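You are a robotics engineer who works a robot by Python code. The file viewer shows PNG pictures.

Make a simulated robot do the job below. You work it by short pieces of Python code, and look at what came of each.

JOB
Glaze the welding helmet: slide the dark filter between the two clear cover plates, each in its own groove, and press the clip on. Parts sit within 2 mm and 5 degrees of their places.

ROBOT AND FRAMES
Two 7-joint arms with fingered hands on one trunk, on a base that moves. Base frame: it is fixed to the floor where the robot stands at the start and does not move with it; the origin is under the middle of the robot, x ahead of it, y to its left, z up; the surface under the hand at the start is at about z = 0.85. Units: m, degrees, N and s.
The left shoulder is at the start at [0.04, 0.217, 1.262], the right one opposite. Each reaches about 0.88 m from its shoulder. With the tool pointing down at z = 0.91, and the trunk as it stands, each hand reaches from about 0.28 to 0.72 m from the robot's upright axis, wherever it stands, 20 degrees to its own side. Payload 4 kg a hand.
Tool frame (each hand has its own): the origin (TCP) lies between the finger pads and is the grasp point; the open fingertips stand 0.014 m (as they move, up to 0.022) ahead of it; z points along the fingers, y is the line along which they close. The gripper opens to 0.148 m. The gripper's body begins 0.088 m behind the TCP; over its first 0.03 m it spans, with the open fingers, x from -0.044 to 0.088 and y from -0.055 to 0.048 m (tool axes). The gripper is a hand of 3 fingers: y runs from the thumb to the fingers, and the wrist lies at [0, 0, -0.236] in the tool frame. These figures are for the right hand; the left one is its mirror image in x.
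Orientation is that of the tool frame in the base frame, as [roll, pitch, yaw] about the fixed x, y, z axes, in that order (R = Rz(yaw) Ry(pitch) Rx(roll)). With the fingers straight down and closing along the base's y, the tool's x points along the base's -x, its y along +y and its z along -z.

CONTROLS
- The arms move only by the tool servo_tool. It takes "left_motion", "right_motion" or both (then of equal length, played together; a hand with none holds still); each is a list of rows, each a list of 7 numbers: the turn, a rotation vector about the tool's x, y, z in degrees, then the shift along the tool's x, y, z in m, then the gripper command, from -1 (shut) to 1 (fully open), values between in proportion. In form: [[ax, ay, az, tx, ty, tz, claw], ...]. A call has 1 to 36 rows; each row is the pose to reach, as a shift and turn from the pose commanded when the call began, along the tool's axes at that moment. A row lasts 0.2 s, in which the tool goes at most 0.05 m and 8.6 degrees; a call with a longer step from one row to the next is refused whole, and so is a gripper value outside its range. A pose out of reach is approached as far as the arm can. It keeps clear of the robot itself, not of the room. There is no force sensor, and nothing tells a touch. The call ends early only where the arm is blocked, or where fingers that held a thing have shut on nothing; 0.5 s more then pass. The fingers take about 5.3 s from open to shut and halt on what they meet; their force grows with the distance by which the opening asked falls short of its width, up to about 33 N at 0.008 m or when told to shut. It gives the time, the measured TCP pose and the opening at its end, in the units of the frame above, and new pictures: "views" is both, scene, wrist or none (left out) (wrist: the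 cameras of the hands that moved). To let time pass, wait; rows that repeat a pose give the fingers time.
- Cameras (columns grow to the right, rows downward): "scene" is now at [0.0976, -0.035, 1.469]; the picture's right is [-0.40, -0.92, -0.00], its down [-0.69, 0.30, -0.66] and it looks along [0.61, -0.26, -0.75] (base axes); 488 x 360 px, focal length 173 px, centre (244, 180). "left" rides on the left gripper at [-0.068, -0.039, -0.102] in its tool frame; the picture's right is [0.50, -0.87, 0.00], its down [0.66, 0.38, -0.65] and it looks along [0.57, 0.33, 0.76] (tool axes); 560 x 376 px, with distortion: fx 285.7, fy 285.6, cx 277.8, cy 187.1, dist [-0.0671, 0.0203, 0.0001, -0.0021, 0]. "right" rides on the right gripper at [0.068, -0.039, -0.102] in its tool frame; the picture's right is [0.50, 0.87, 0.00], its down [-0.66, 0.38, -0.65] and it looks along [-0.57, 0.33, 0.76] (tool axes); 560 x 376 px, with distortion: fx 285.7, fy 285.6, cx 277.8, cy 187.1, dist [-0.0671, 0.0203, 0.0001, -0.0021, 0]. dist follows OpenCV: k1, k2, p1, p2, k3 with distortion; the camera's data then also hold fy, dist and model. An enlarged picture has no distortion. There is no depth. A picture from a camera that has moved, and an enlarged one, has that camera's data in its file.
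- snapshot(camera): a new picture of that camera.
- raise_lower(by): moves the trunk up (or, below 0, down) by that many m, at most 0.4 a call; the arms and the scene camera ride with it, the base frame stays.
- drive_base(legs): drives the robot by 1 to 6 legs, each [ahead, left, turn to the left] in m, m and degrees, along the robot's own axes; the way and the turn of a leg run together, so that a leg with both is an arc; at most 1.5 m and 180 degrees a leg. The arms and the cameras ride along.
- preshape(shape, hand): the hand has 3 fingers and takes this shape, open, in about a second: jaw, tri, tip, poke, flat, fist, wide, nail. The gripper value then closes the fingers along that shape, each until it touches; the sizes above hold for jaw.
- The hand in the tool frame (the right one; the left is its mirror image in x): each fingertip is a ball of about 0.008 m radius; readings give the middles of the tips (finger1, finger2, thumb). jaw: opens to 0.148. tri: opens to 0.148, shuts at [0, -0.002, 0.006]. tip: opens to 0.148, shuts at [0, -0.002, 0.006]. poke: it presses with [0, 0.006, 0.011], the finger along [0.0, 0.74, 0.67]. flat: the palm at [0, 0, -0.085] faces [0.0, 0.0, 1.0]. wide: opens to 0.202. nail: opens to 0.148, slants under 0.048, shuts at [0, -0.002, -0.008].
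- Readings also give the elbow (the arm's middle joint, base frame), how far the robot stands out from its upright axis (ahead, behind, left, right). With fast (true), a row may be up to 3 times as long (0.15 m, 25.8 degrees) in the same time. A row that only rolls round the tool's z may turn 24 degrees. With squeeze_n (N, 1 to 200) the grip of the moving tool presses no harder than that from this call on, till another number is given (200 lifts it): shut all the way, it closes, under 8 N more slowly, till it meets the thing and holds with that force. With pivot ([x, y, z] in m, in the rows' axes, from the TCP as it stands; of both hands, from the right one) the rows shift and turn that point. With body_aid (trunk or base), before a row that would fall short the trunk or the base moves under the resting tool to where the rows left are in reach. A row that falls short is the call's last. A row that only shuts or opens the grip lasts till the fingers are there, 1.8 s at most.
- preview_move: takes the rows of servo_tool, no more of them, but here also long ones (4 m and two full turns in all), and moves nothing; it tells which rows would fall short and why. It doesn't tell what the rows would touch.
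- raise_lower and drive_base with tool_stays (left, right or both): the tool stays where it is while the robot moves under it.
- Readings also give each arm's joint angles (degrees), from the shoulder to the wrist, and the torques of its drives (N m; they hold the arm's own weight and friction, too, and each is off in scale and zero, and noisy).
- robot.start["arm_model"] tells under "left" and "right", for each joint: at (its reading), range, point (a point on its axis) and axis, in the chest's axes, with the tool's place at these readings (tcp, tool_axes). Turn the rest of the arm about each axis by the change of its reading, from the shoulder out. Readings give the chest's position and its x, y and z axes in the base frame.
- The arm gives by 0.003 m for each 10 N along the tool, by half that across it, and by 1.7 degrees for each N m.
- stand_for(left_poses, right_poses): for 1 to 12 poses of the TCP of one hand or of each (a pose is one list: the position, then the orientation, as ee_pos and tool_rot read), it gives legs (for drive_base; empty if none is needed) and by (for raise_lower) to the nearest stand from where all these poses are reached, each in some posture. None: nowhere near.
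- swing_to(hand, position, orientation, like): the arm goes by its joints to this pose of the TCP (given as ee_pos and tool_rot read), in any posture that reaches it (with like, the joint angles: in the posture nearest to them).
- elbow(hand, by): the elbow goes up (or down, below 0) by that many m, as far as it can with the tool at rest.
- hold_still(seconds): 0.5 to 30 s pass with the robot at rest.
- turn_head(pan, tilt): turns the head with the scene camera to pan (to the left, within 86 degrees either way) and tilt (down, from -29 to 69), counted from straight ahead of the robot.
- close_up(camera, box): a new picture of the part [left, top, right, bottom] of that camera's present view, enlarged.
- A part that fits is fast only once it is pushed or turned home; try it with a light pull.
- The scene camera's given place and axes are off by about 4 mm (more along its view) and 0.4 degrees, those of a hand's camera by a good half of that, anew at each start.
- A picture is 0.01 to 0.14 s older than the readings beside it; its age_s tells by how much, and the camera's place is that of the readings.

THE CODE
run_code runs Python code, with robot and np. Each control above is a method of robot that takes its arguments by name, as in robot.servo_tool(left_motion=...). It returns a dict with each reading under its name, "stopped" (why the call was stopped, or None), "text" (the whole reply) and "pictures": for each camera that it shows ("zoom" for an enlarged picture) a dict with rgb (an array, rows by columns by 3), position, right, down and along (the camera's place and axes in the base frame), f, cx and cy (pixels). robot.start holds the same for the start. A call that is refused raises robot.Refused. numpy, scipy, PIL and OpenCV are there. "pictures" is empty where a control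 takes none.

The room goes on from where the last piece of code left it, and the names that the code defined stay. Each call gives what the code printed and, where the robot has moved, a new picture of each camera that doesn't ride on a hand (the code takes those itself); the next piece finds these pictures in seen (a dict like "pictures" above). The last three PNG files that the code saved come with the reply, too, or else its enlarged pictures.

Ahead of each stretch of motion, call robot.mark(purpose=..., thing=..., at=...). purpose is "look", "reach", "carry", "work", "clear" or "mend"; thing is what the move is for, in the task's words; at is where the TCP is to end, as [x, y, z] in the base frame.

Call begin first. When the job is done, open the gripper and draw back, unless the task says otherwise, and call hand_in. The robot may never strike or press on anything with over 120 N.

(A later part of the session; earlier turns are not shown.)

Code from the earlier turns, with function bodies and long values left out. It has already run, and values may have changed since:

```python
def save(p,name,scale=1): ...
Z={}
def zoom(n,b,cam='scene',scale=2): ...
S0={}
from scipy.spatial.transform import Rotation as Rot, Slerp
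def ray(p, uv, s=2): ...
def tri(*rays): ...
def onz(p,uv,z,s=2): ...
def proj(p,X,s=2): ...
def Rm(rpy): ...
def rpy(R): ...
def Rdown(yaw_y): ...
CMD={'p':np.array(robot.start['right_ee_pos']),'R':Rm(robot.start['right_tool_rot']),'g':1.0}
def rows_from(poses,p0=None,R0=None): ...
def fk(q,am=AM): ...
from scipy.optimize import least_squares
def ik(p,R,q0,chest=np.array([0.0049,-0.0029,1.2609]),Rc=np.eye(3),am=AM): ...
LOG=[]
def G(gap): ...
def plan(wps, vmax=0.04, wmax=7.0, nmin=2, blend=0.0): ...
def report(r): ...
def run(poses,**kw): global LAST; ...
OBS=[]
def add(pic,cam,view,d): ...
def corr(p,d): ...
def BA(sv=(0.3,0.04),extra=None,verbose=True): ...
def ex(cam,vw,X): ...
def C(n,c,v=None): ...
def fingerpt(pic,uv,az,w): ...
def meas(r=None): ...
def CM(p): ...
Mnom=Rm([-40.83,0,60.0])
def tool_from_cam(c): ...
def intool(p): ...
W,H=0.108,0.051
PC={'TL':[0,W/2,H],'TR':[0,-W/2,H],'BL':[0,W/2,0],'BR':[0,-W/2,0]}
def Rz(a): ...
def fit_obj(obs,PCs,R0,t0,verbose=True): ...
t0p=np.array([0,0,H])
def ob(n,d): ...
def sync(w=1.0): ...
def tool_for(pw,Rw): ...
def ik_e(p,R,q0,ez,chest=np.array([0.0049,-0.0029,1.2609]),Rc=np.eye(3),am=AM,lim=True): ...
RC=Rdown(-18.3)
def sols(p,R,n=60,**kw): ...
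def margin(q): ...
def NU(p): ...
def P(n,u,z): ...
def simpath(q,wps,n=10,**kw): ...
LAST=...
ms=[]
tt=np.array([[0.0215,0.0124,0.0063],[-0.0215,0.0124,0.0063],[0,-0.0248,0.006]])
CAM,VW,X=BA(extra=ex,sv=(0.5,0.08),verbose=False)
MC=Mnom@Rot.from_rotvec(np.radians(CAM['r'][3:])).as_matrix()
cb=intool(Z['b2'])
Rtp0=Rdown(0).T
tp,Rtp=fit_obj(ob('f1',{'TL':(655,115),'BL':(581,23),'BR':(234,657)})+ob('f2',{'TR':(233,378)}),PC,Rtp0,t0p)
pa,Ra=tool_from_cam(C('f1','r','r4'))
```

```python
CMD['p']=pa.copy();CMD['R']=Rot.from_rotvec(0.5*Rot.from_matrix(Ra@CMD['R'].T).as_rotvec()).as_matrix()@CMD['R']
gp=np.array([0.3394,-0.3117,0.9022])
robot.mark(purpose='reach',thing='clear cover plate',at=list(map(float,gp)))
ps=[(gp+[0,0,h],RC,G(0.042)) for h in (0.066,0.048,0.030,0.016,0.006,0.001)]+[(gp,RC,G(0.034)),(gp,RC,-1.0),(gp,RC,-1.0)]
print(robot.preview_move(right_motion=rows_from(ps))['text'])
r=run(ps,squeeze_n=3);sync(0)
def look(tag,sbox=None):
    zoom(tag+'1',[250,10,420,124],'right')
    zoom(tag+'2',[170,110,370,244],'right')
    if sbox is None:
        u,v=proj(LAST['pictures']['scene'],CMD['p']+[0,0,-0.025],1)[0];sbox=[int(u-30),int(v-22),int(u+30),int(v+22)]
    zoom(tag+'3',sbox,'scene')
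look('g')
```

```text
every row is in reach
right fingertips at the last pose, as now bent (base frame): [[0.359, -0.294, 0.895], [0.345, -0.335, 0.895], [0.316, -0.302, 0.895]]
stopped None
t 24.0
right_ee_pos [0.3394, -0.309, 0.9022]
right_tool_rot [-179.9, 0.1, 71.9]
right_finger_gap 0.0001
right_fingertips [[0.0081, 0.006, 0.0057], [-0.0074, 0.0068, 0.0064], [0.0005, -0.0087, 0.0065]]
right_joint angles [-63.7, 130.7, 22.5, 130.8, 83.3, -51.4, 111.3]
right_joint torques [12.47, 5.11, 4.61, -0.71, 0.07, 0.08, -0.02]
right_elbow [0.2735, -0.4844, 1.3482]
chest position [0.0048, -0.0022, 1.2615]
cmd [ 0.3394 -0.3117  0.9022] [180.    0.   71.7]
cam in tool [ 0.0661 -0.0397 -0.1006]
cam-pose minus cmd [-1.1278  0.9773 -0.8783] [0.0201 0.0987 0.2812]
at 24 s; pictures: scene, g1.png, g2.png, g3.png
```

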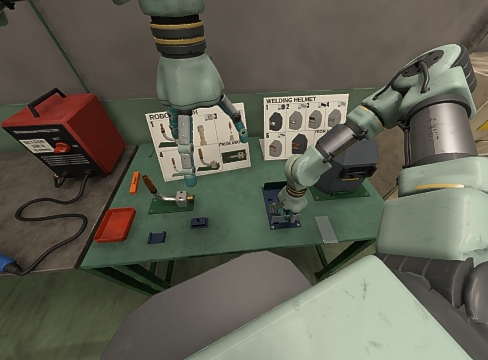

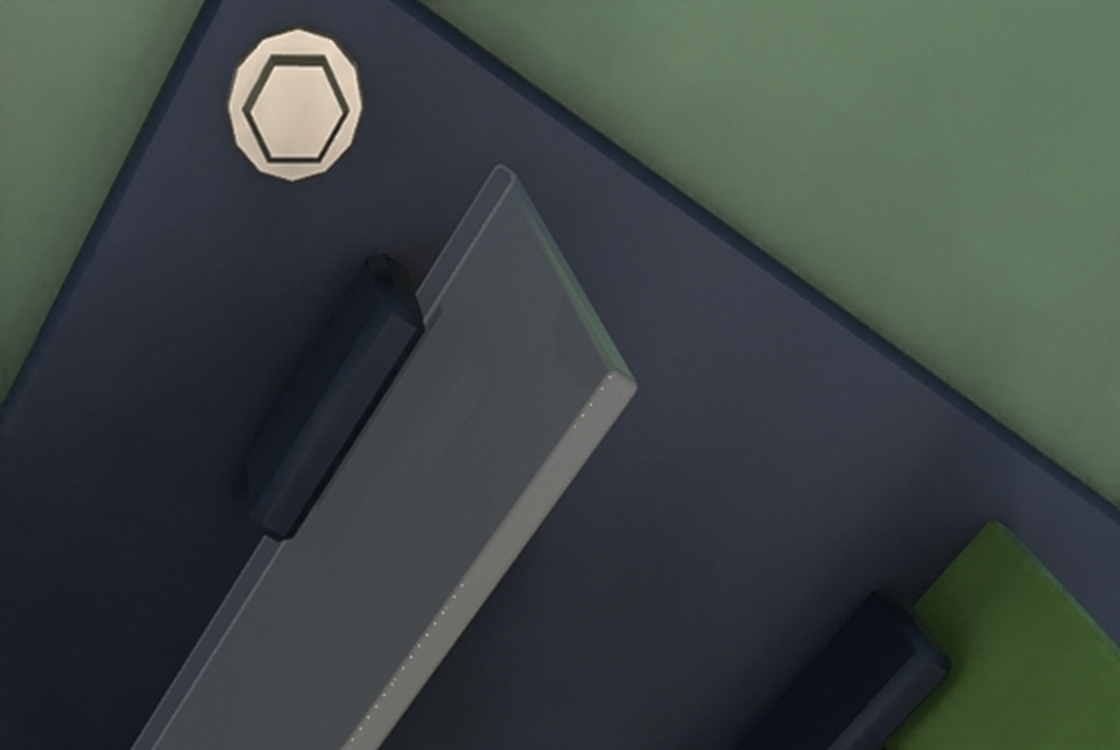

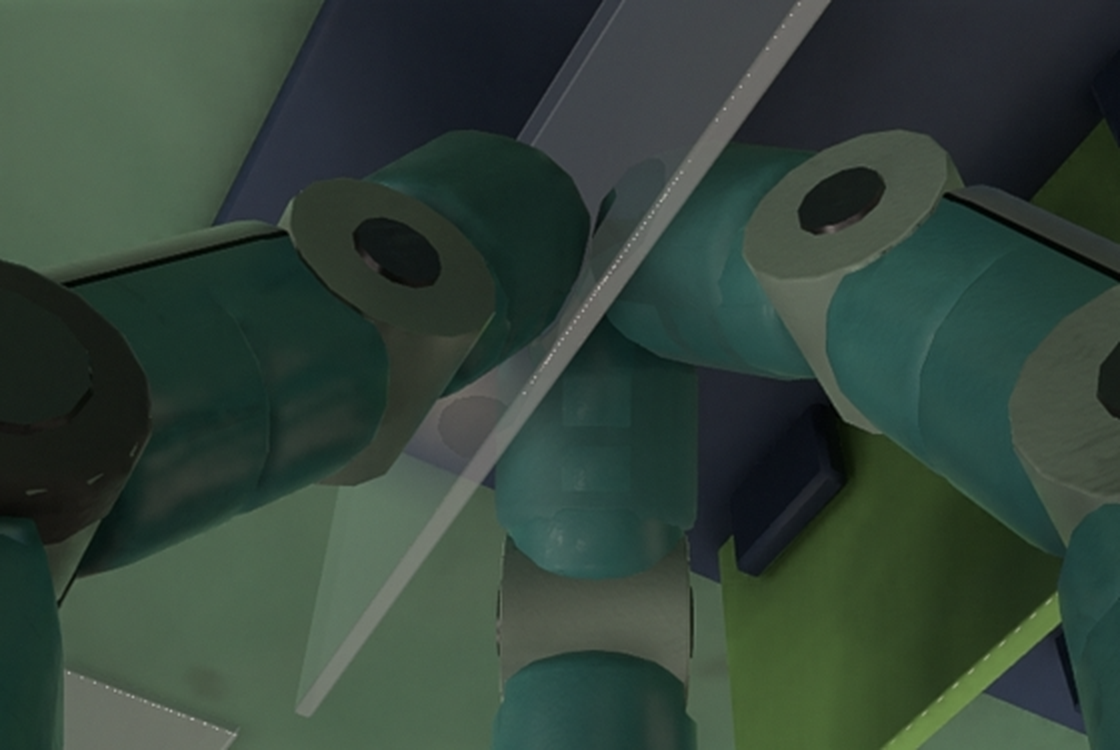

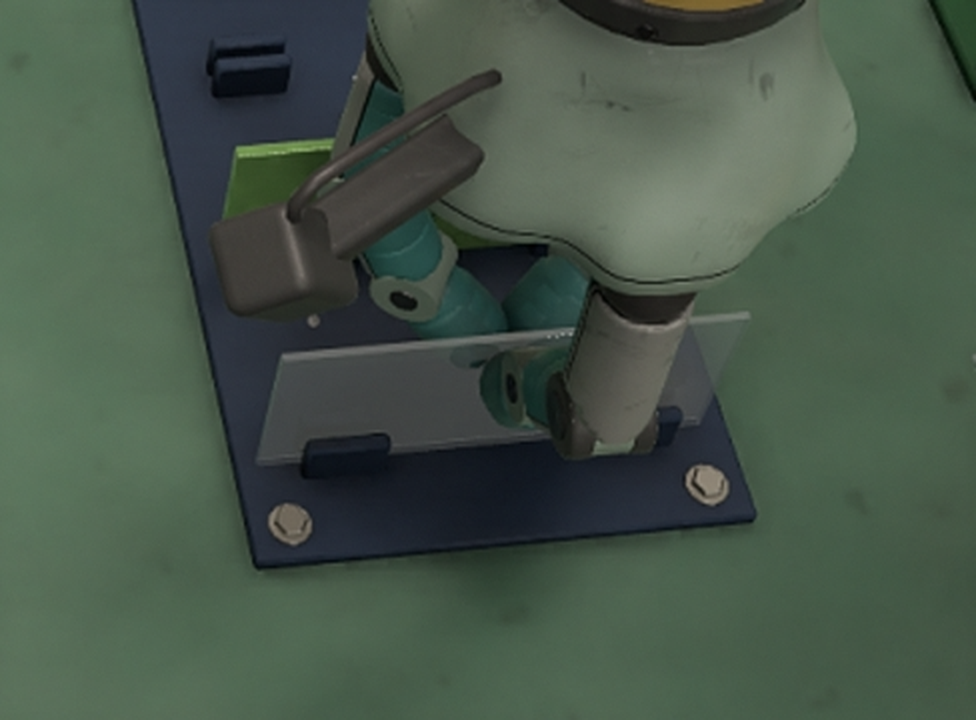

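```python
tp,Rtp=fit_obj(ob('g1',{'TL':(624,377),'BL':(505,168)})+ob('g2',{'TR':(302,714)}),PC,Rtp0,t0p)
print('top mid in tool',tp+Rtp@[0,0,H])
robot.mark(purpose='carry',thing='clear cover plate',at=[0.353,-0.611,1.062])
r=run([(gp+[0,0,h],RC,-1.0) for h in np.linspace(0.001,0.006,8)]);sync(0)
look('h')
```

```text
x [-1.03  0.57  1.2  -0.04 -0.86 -0.1 ] sd [0.1  0.08 0.16 0.09 0.11 0.07] res [-0. -0.  0. -0. -0.  0.]
top mid in tool [ 0.0006 -0.0018 -0.0012]
stopped None
t 25.8
right_ee_pos [0.34, -0.3108, 0.9077]
right_tool_rot [-180.0, 0.1, 71.9]
right_finger_gap 0.0001
right_fingertips [[0.0081, 0.006, 0.0057], [-0.0079, 0.0049, 0.0056], [0.0005, -0.0087, 0.0065]]
right_joint angles [-62.4, 130.6, 22.1, 131.1, 84.3, -51.5, 110.6]
right_joint torques [12.75, 4.54, 4.49, -0.59, 0.12, 0.0, 0.01]
right_elbow [0.2698, -0.4858, 1.3512]
chest position [0.0048, -0.0022, 1.2615]
cmd [ 0.3394 -0.3117  0.9082] [180.    0.   71.7]
cam in tool [ 0.0662 -0.0404 -0.1007]
cam-pose minus cmd [-1.016  -0.316  -1.4099] [ 0.0714 -0.036   0.3359]
at 26 s; pictures: scene, h1.png, h2.png, h3.png
```

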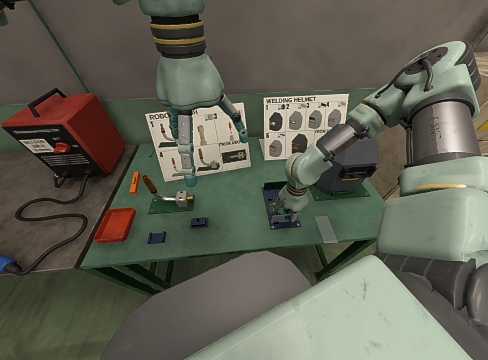

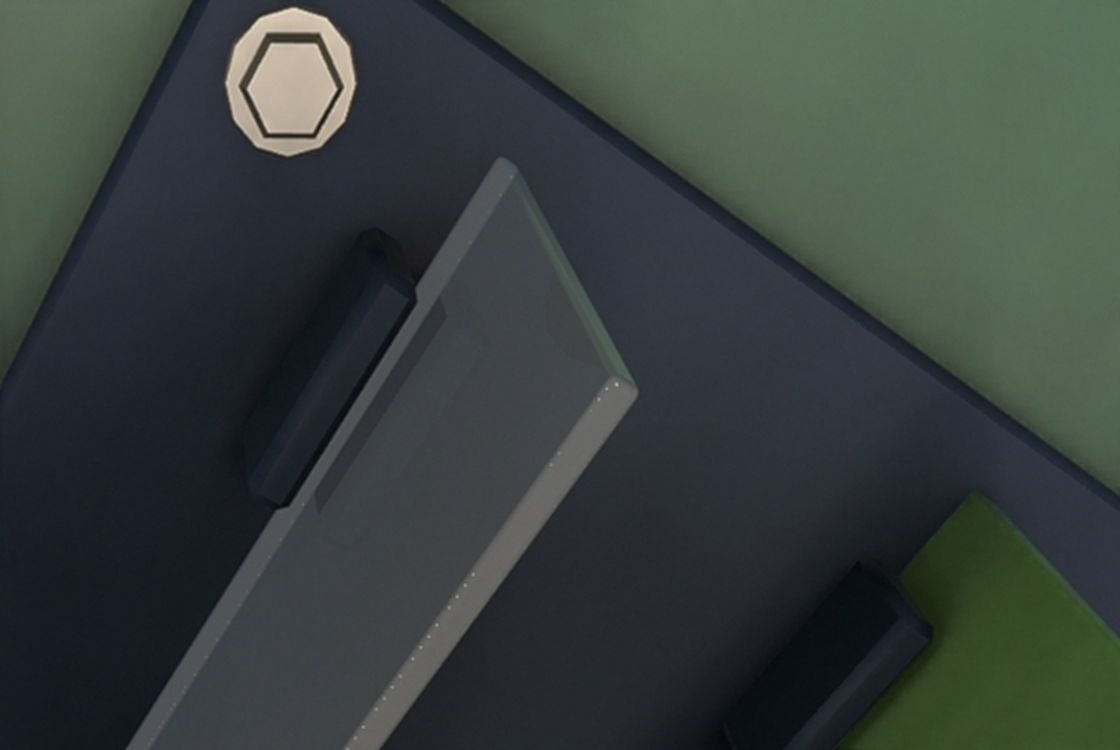

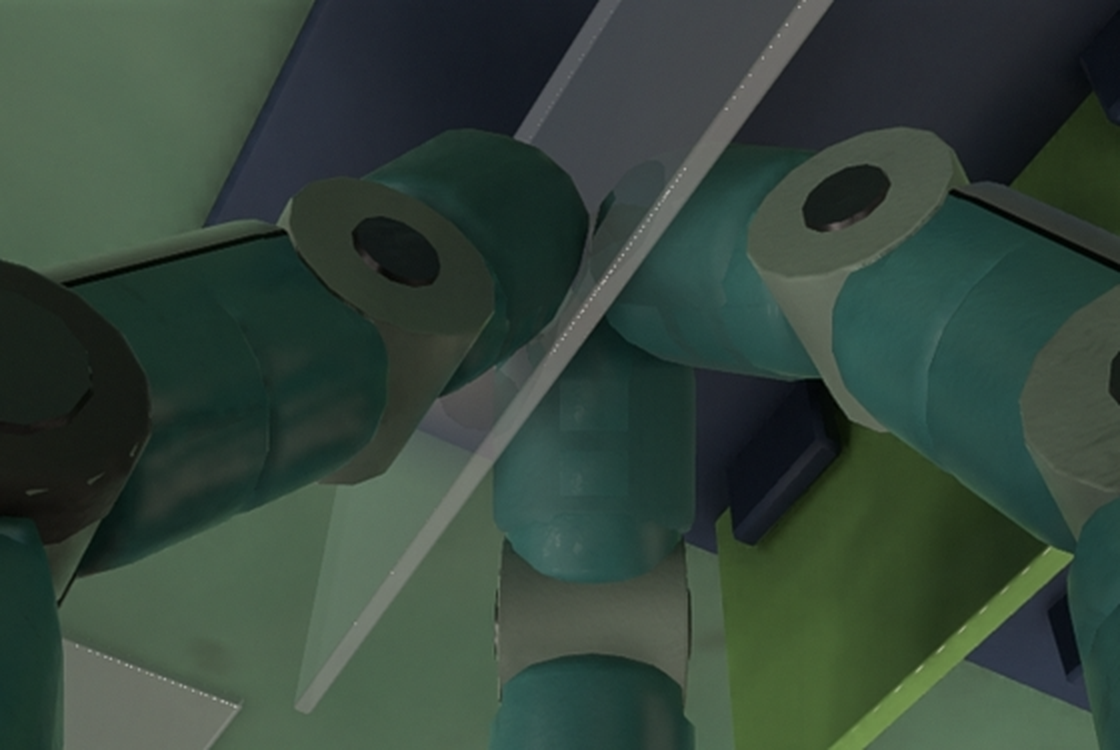

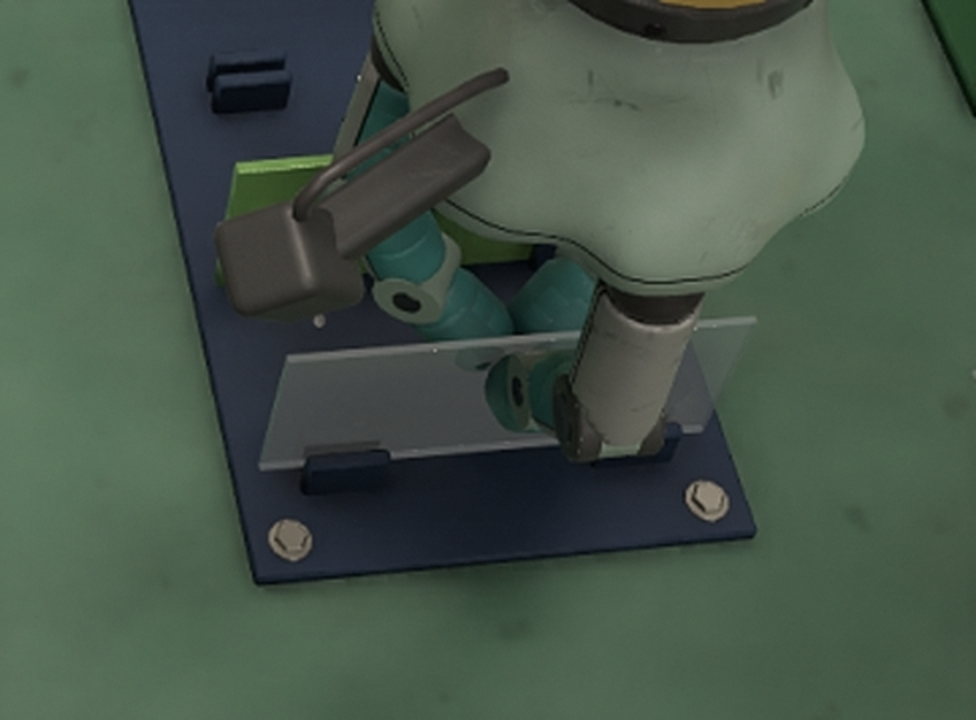

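```python
tp,Rtp=fit_obj(ob('h1',{'TL':(624,384),'BL':(506,160)})+ob('h2',{'TR':(301,711)}),PC,Rtp0,t0p)
sync(0.5)
ps=plan([(gp+[0,0,0.035],RC,-1.0),(P(0.44,0.20,0.985),RC,-1.0)],vmax=0.008,blend=2)
print(len(ps))
r=run(ps);sync(0)
look('i')
```

```text
x [-1.55  1.17  1.54  0.77 -0.44 -0.08] sd [0.1  0.08 0.16 0.08 0.11 0.07] res [-0.  0. -0.  0.  0. -0.]
cam-pose minus cmd [-1.016  -0.316  -1.4099] [ 0.0714 -0.036   0.3359]
12
stopped None
t 28.7
right_ee_pos [0.3563, -0.327, 0.9852]
right_tool_rot [-179.9, -0.1, 71.5]
right_finger_gap 0.0001
right_fingertips [[0.0081, 0.006, 0.0057], [-0.0079, 0.0049, 0.0056], [0.0005, -0.0087, 0.0065]]
right_joint angles [-45.3, 129.4, 18.1, 130.8, 105.1, -55.3, 95.7]
right_joint torques [11.03, 7.93, 5.52, -2.24, 0.16, 0.1, -0.04]
right_elbow [0.2311, -0.492, 1.4096]
chest position [0.0056, -0.0016, 1.2622]
cmd [ 0.3549 -0.328   0.985 ] [180.    0.   71.7]
cam in tool [ 0.0673 -0.0409 -0.1013]
cam-pose minus cmd [-0.7776  0.8882 -0.089 ] [ 0.264  0.039 -0.319]
at 29 s; pictures: scene, i1.png, i2.png, i3.png
```

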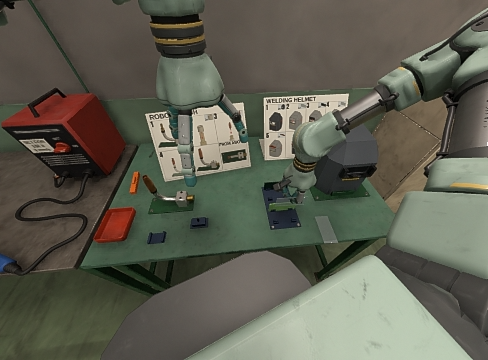

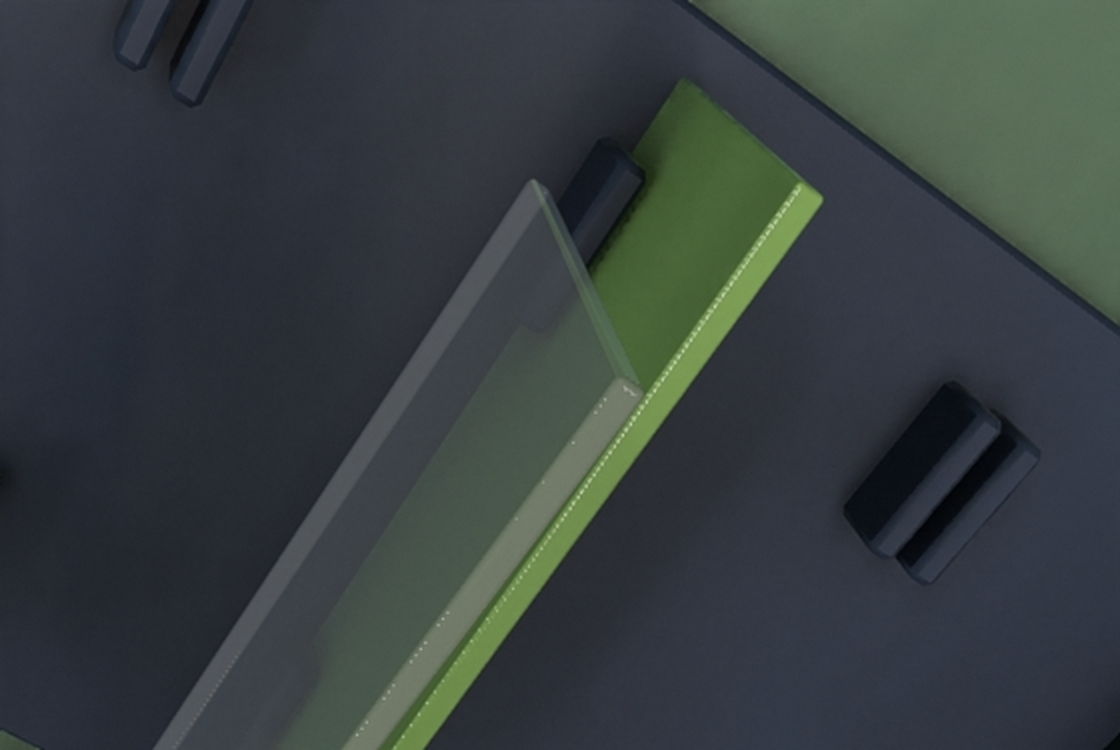

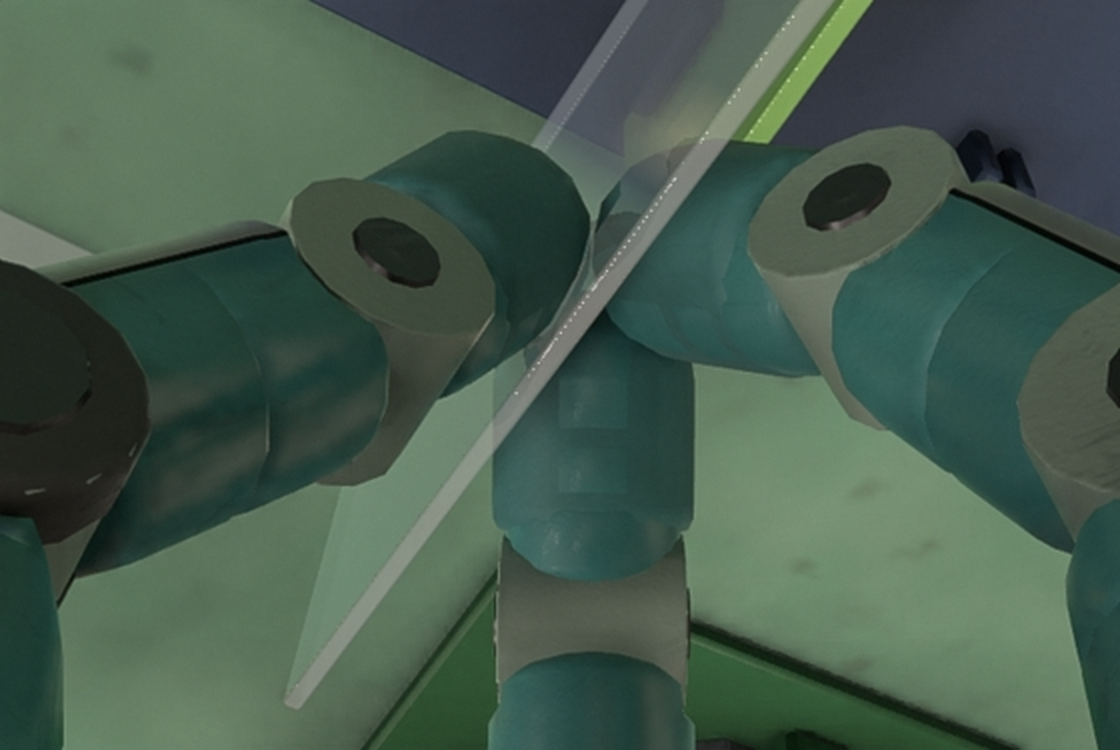

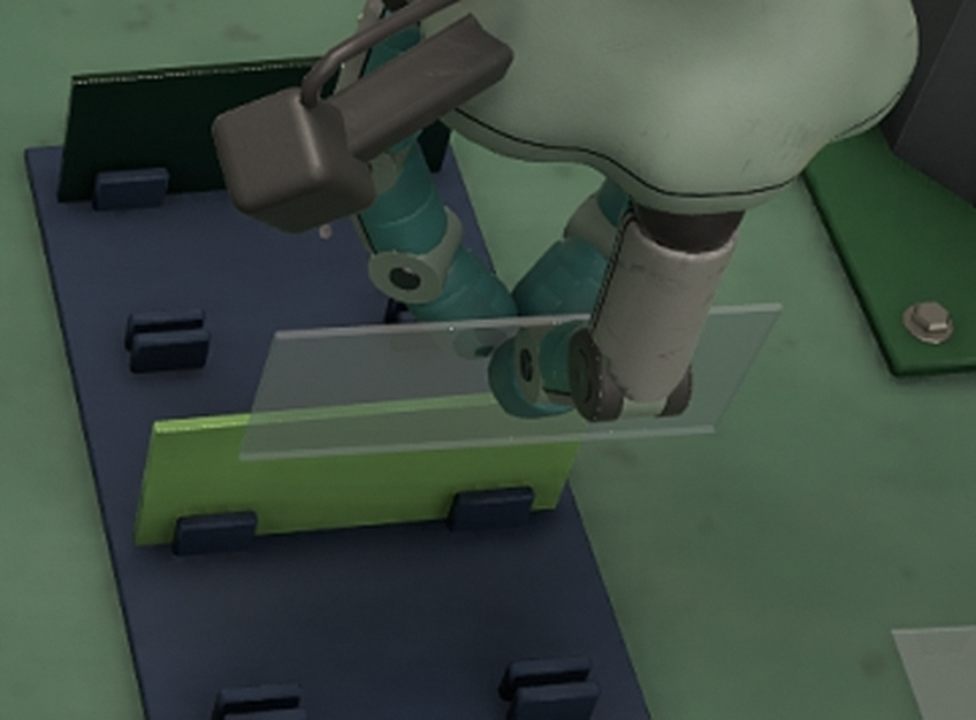

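```python
tp,Rtp=fit_obj(ob('i1',{'TL':(631,384),'BL':(540,184)})+ob('i2',{'TR':(290,707)}),PC,Rtp0,t0p)
print('top mid in tool',tp+Rtp@[0,0,H])
r=robot.hold_still(seconds=1.0);print(r['t'],r['right_fingertips'])
look('j')
```

```text
x [ 0.92  1.15  1.63  0.59 -3.7  -0.97] sd [0.1  0.08 0.16 0.09 0.11 0.07] res [-0. -0.  0. -0.  0. -0.]
top mid in tool [ 0.0007 -0.0024 -0.0015]
29.7 [[0.0081, 0.006, 0.0057], [-0.0079, 0.0049, 0.0056], [0.0005, -0.0087, 0.0065]]
at 30 s; pictures: scene, j1.png, j2.png, j3.png
```

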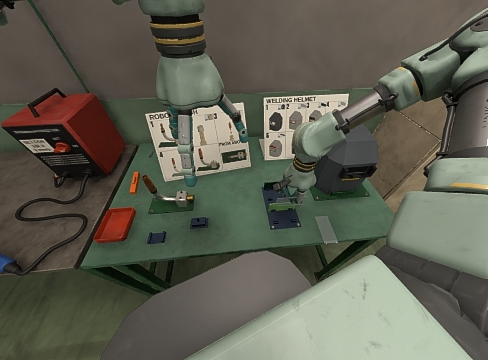

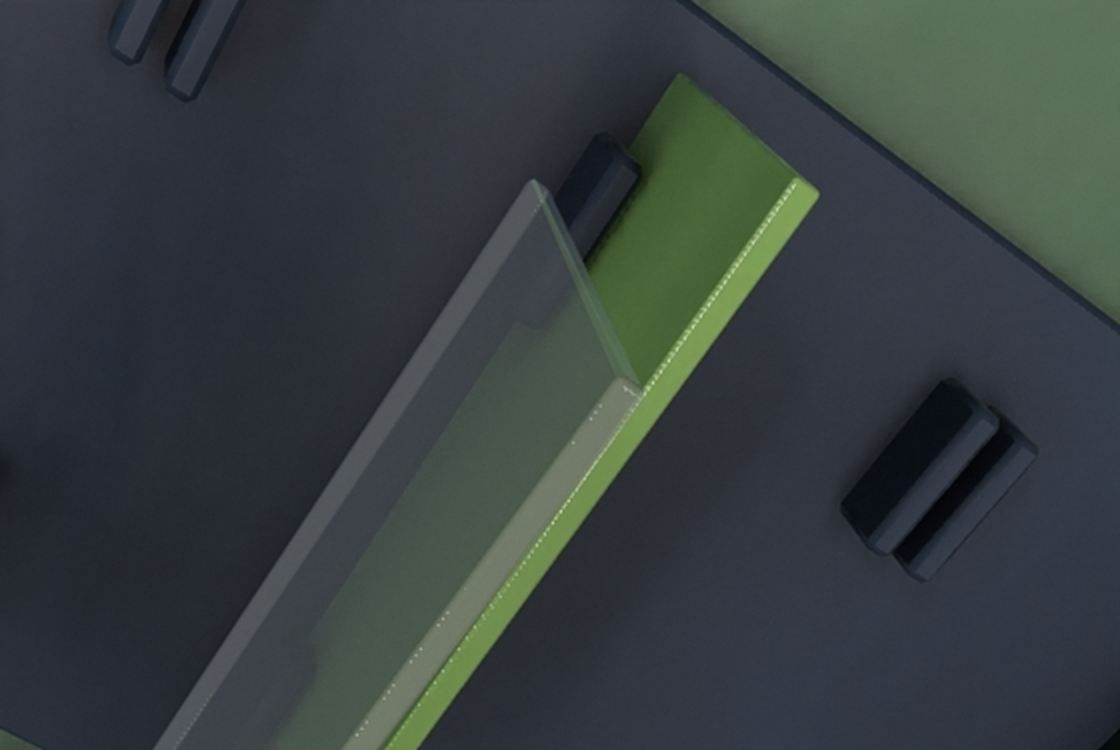

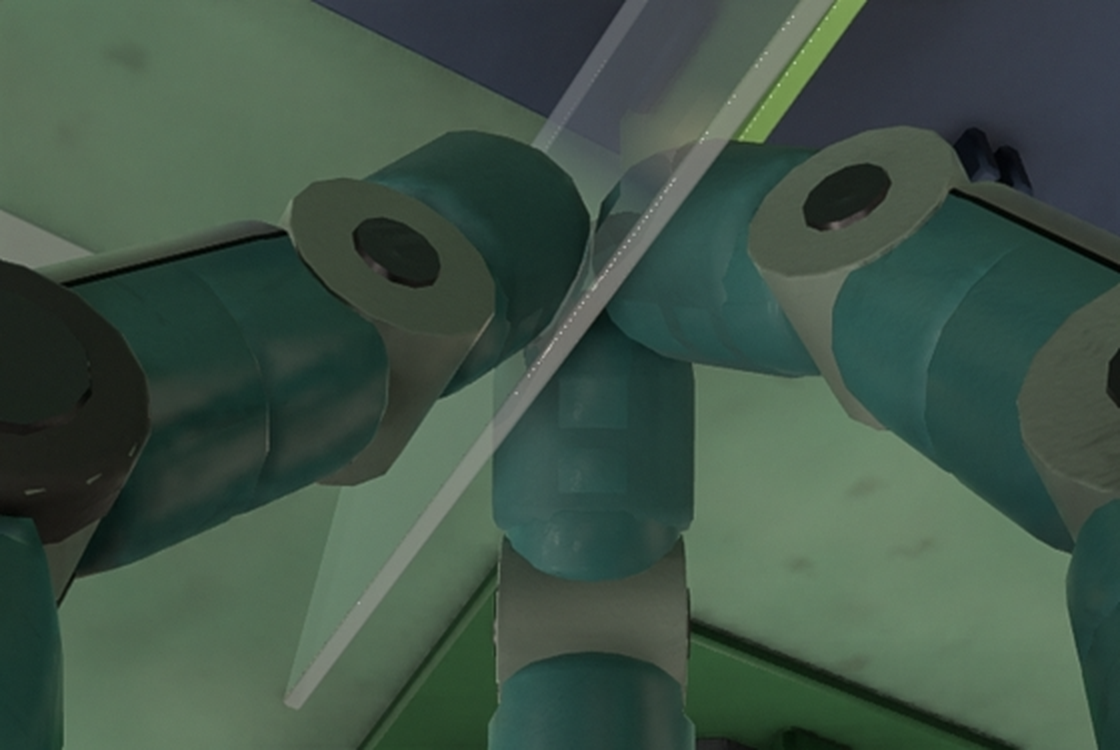

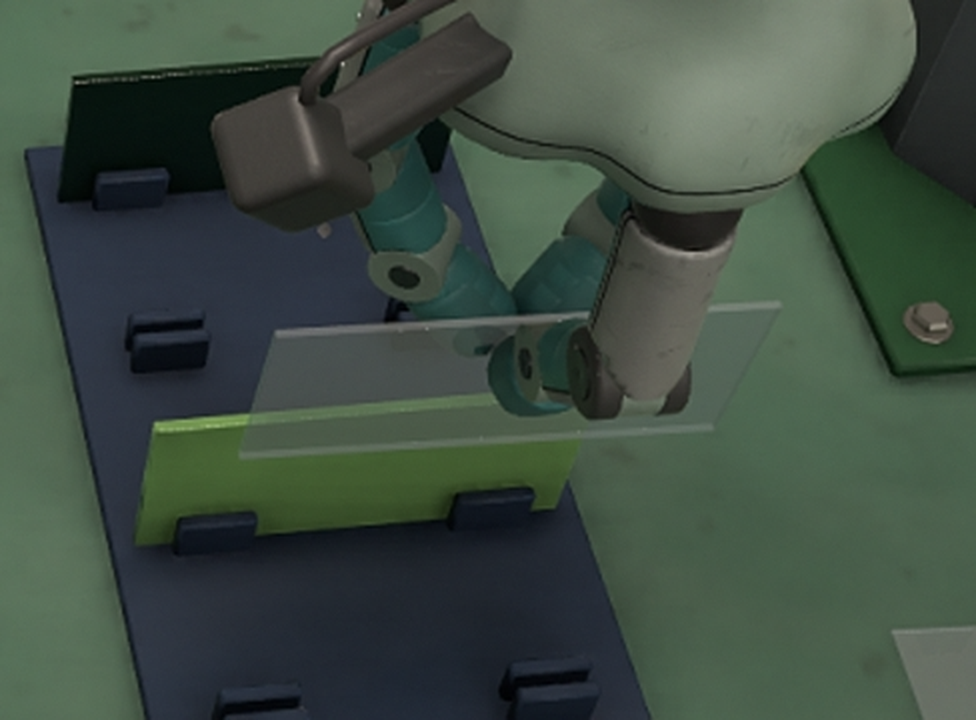

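```python
Ls=np.array([X[f'rib{i}'] for i in range(4)]);Rs=np.array([X[f'ribR{i}'] for i in range(4)])
d=(Ls-Rs).mean(0);fyaw=np.degrees(np.arctan2(d[1],d[0]))-90;RF=Rz(fyaw)
F0=(Ls[0]+Rs[0])/2;F0[2]=np.r_[Ls[:,2],Rs[:,2]].mean()
print(fyaw,F0)
for k in X:
    if k[:3] in('rib','wal','hel','hcR','slo'): print(k,(RF.T@(X[k]-F0)*1000).round(1))
ce=C('e1','r','r3')
for uv in [(327,302),(353,352),(608,118),(637,167),(386,410),(443,516),(471,356),(524,465),(578,289),(636,401),(667,232),(724,346)]:
    print(uv,(RF.T@(onz(ce,uv,F0[2])-F0)*1000).round(2))
GX=[-0.00255,-0.0083,-0.0142]
sync(0.5)
pe,Re=tool_for(F0+RF@[GX[0]-0.001,0,0.013],RF@Rot.from_euler('y',-0.7,degrees=True).as_matrix())
ps=plan([(pe+RF@[-0.035,0.17,0.008],Re,-1.0),(pe+RF@[-0.008,0.03,0.008],Re,-1.0),(pe+[0,0,0.001],Re,-1.0)],vmax=0.016,blend=3)+[(pe,Re,-1.0)]
print(len(ps),robot.preview_move(right_motion=rows_from(ps))['text'])
r=run(ps);sync(0)
def lookF(tag):
    zoom(tag+'1',[280,5,400,105],'right')
    zoom(tag+'2',[170,110,370,244],'right')
    zoom(tag+'3',[334,146,394,190],'scene')
lookF('k')
```

```text
-17.995358429793882 [ 0.3529 -0.6102  1.0206]
hcR [  1.1 -66.   10.2]
helmcorner [ 1.3 66.  10.3]
rib0 [ 0.1 51.9 -0.1]
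rib1 [-5.1 51.8 -0.2]
rib2 [-11.6  51.8   0. ]
rib3 [-16.9  51.8   0.1]
ribR0 [ -0.1 -51.9   0. ]
ribR1 [ -5.1 -51.8  -0.2]
ribR2 [-11.5 -51.8   0.1]
ribR3 [-16.8 -51.8   0.2]
slopeL [51.5 55.9 74.5]
wall back [ 0.3 58.6 -0.1]
wall front [-16.6  58.7   0.4]
wallRb [ -0.5 -58.7   0.6]
wallRf [-17.  -58.7   1.2]
(327, 302) [ -0.34 -59.86   0.  ]
(353, 352) [ -0.18 -57.44   0.  ]
(608, 118) [-16.74 -59.85   0.  ]
(637, 167) [-16.89 -57.47   0.  ]
(386, 410) [ -0.12 -54.51   0.  ]
(443, 516) [  0.13 -49.07   0.  ]
(471, 356) [ -5.26 -54.5    0.  ]
(524, 465) [ -4.85 -49.09   0.  ]
(578, 289) [-11.57 -54.45   0.  ]
(636, 401) [-11.45 -48.87   0.  ]
(667, 232) [-16.73 -54.45   0.  ]
(724, 346) [-16.63 -48.87   0.  ]
cam-pose minus cmd [-0.7776  0.8882 -0.089 ] [ 0.264  0.039 -0.319]
23 every row is in reach
right fingertips at the last pose, as now bent (base frame): [[0.361, -0.604, 1.077], [0.356, -0.617, 1.077], [0.344, -0.606, 1.077]]
stopped None
t 35.4
right_ee_pos [0.3534, -0.608, 1.0835]
right_tool_rot [-176.8, 0.8, 72.9]
right_finger_gap 0.0001
right_fingertips [[0.0081, 0.006, 0.0057], [-0.0079, 0.0049, 0.0056], [0.0005, -0.0087, 0.0065]]
right_joint angles [-10.1, 108.1, -2.1, 87.9, 138.4, -98.0, 44.4]
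right_joint torques [8.12, 17.46, 7.02, -3.02, -0.02, 0.04, 0.02]
right_elbow [0.0875, -0.5626, 1.3662]
chest position [0.0054, -0.0042, 1.2614]
cmd [ 0.3509 -0.6102  1.0829] [-176.9982    0.5689   72.9866]
cam in tool [ 0.0667 -0.0403 -0.1013]
cam-pose minus cmd [0.7115 0.8657 0.6237] [-0.2668  0.3267 -0.0914]
at 35 s; pictures: scene, k1.png, k2.png, k3.png
```

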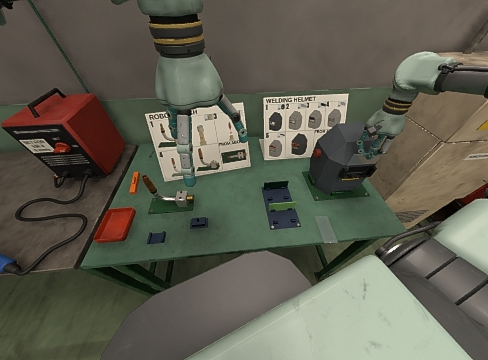

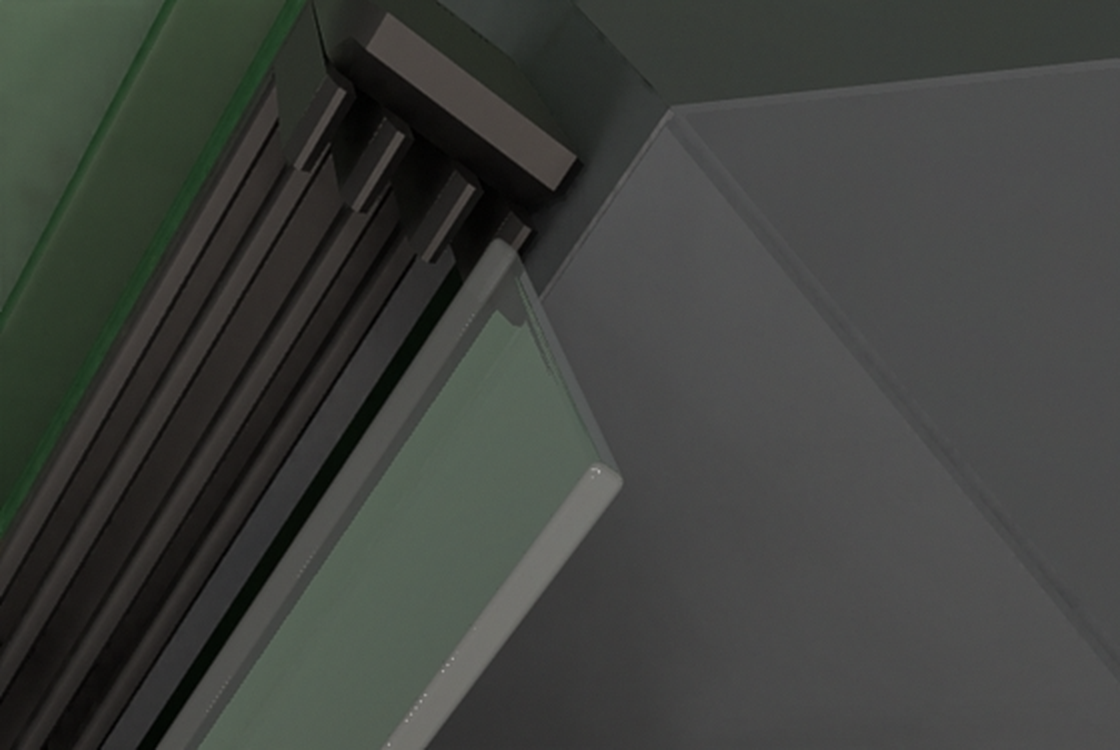

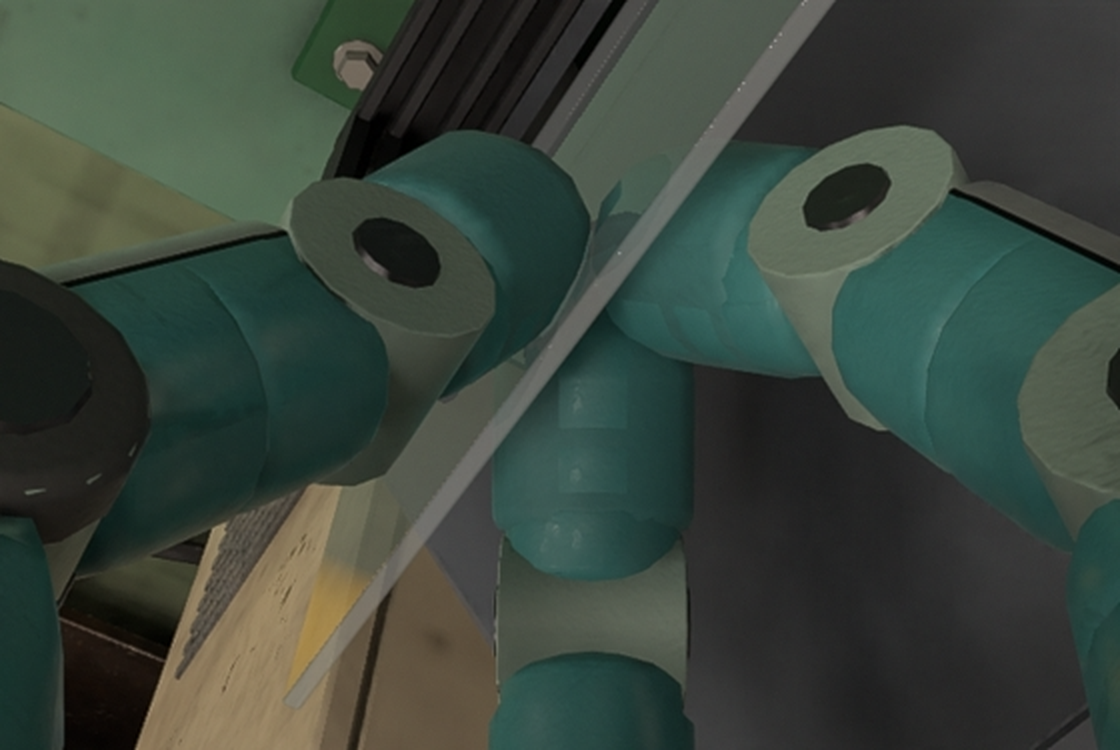

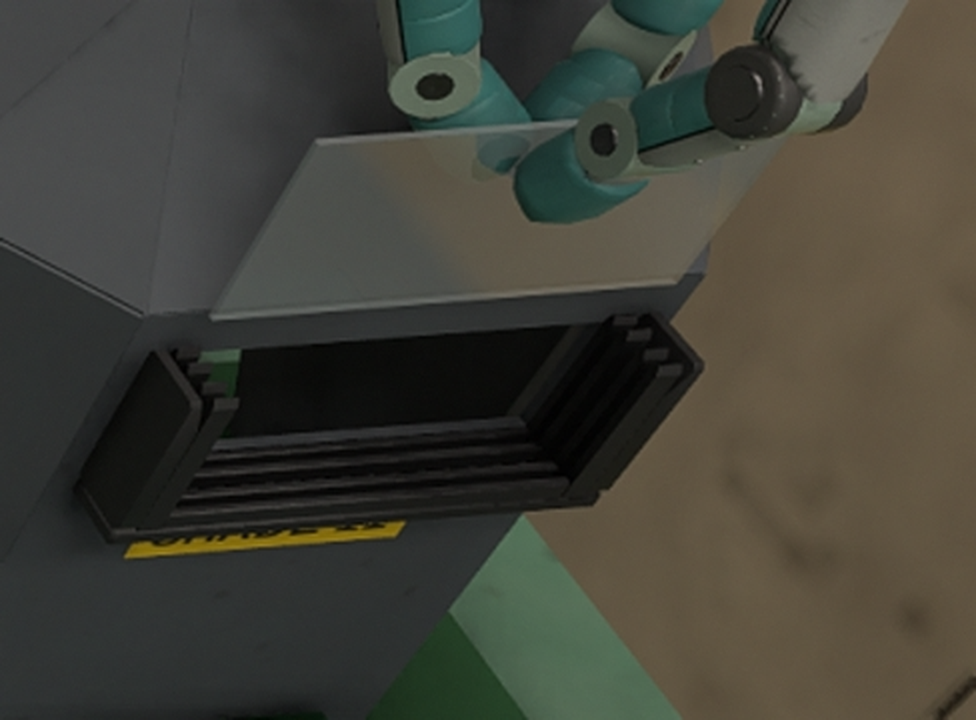

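```python
RX=[0,-5.08,-11.55,-16.7]
FP={}
for s,sg in (('L',1),('R',-1)):
    for i in range(4):
        FP[f'{s}{i}o']=[RX[i],sg*54.5,0];FP[f'{s}{i}i']=[RX[i],sg*49,0];FP[f'{s}{i}']=[RX[i],sg*51.8,0]
    FP[s+'fo']=[-16.8,sg*59.85,0];FP[s+'fi']=[-16.8,sg*57.45,0];FP[s+'bo']=[-.25,sg*59.85,0];FP[s+'bi']=[-.25,sg*57.45,0];FP[s+'h']=[1.2,sg*66,10.25]
def rel_fit(obs,PCs,verbose=True,prior=None):
    # obs: {pic:(cam,{name:uv})}; object pose (mm, deg) in frame coords
    rp=[n for n in obs if obs[n][0]=='r'][0]
    pa,Ra=tool_from_cam(C(rp,'r'))
    x0=np.r_[RF.T@(pa+Ra@tp-F0)*1000,Rot.from_matrix(RF.T@Ra@Rtp).as_rotvec(degrees=True),np.zeros(12)]
    def f(x):
        R=RF@Rot.from_rotvec(np.radians(x[3:6])).as_matrix();t=F0+RF@x[:3]/1000;res=[]
        for n,(c,d) in obs.items():
            cc=corr(Z[n],CAM[c]+(x[6:12] if c=='r' else x[12:18]))
            for k,uv in d.items():
                Xw=t+R@np.array(PCs[k]) if k in PCs else F0+RF@np.array(FP[k])/1000
                res+=list((proj(cc,Xw)[0]-uv)/(2.0 if c=='r' else 1.0))
        res+=list(x[6:12]/[1.5,1.5,1.5,.15,.15,.15])+list(x[12:]/[1.5,1.5,1.5,.1,.1,.1])
        return np.array(res)
    s=least_squares(f,x0);x=s.x
    if verbose:
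        print('from readings',x0[:6].round(2));print('fit',x[:6].round(2),'sd',np.sqrt(np.diag(np.linalg.inv(s.jac.T@s.jac)))[:6].round(2));print('res',s.fun.round(1))
    pa,Ra=tool_from_cam(corr(Z[rp],CAM['r']+x[6:12]))
    R=RF@Rot.from_rotvec(np.radians(x[3:6])).as_matrix();t=F0+RF@x[:3]/1000
    return x,pa,Ra,Ra.T@(t-pa),Ra.T@R
x,pa,Ra,tp2,Rtp2=rel_fit({'k1':('r',dict(Lfo=(387,14),Lfi=(366,49),Lbo=(576,158),Lbi=(553,191),L3o=(343,90),L3i=(298,167),L2o=(400,134),L2i=(355,210),L1o=(472,186),L1i=(425,261),L0o=(527,227),Lh=(671,110),BL=(507,243),TL=(610,470))),
'k2':('r',dict(TR=(290,706))),
'k3':('s',dict(TL=(317,141),BL=(210,319),BR=(676,283),L3=(226,402),L2=(214,385),L1=(198,366),R0=(626,319),R1=(639,334),R2=(656,353),R3=(669,369),Lh=(144,315),Rh=(705,275)))},PC)
print(pa-CMD['p'],rpy(Ra),tp2-tp,Rot.from_matrix(Rtp.T@Rtp2).as_rotvec(degrees=True))
```

```text
from readings [-3.34  0.74 13.63 -0.36 -0.47 -0.09]
fit [-3.57  0.38 13.28 -0.42 -0.54 -0.07] sd [0.15 0.13 0.21 0.12 0.2  0.12]
res [-0.5 -0.  -0.2 -0.2 -1.4 -0.6 -0.6 -1.  -0.4  0.6 -0.1 -0.4  0.5  0.4  0.5 -0.9  0.6  1.3  1.1 -0.6  0.8  1.3 -0.5  0.   0.2  0.1  0.1 -0.1  0.1
  0.3  0.4  0.1 -0.1  0.2  0.   0.2 -1.  -0.2 -0.5  0.5  1.2 -0.7 -1.  -1.5 -0.7 -1.2 -0.6 -0.4  0.2 -0.4  0.2  2.1  1.7  1.2 -0.3 -0.2  0.2 -0.3
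 -0.  -0.7  0.2  0.6  0.2  0.  -0.  -1.1]
[0.0003 0.0006 0.0003] [-176.727     0.9909   72.9734] [0.0001 0.0001 0.    ] [ 0.009  -0.1004 -0.0572]
at 35 s; pictures: none, as the robot has not moved
```

```python
def adopt(pa,Ra,tp2,Rtp2):
    global tp,Rtp
    tp,Rtp=tp2,Rtp2;CMD['p']=pa.copy();CMD['R']=Ra.copy()
def at(x,y,z,rot=(0,0,0),g=-1.0):
    p,R=tool_for(F0+RF@np.array([x,y,z])/1000,RF@Rot.from_rotvec(np.radians(rot)).as_matrix());return (p,R,g)
adopt(pa,Ra,tp2,Rtp2)
rr=(0,-0.5,0)
r=run([at(-2.8,0.1,11,rr),at(-2.54,0,7.5,rr),at(-2.54,0,4,rr),at(-2.54,0,2,rr),at(-2.54,0,1.2,rr),at(-2.54,0,1,rr)]);sync(0)
lookF('l')
```

```text
stopped None
t 36.8
right_ee_pos [0.3535, -0.6102, 1.0702]
right_tool_rot [-176.8, 0.2, 72.9]
right_finger_gap 0.0001
right_fingertips [[0.0081, 0.006, 0.0057], [-0.0079, 0.0049, 0.0056], [0.0005, -0.0087, 0.0065]]
right_joint angles [-11.5, 107.0, -1.6, 87.5, 137.4, -96.9, 43.6]
right_joint torques [7.26, 17.7, 7.4, -3.4, 0.16, 0.04, -0.06]
right_elbow [0.0915, -0.5646, 1.3571]
chest position [0.0054, -0.0042, 1.2614]
cmd [ 0.352  -0.6106  1.0709] [-176.6977    0.5732   73.0467]
cam in tool [ 0.0673 -0.0399 -0.1027]
cam-pose minus cmd [ 0.5105 -0.6001  0.7769] [ 0.1728 -0.2253 -0.1533]
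at 37 s; pictures: scene, l1.png, l2.png, l3.png
```

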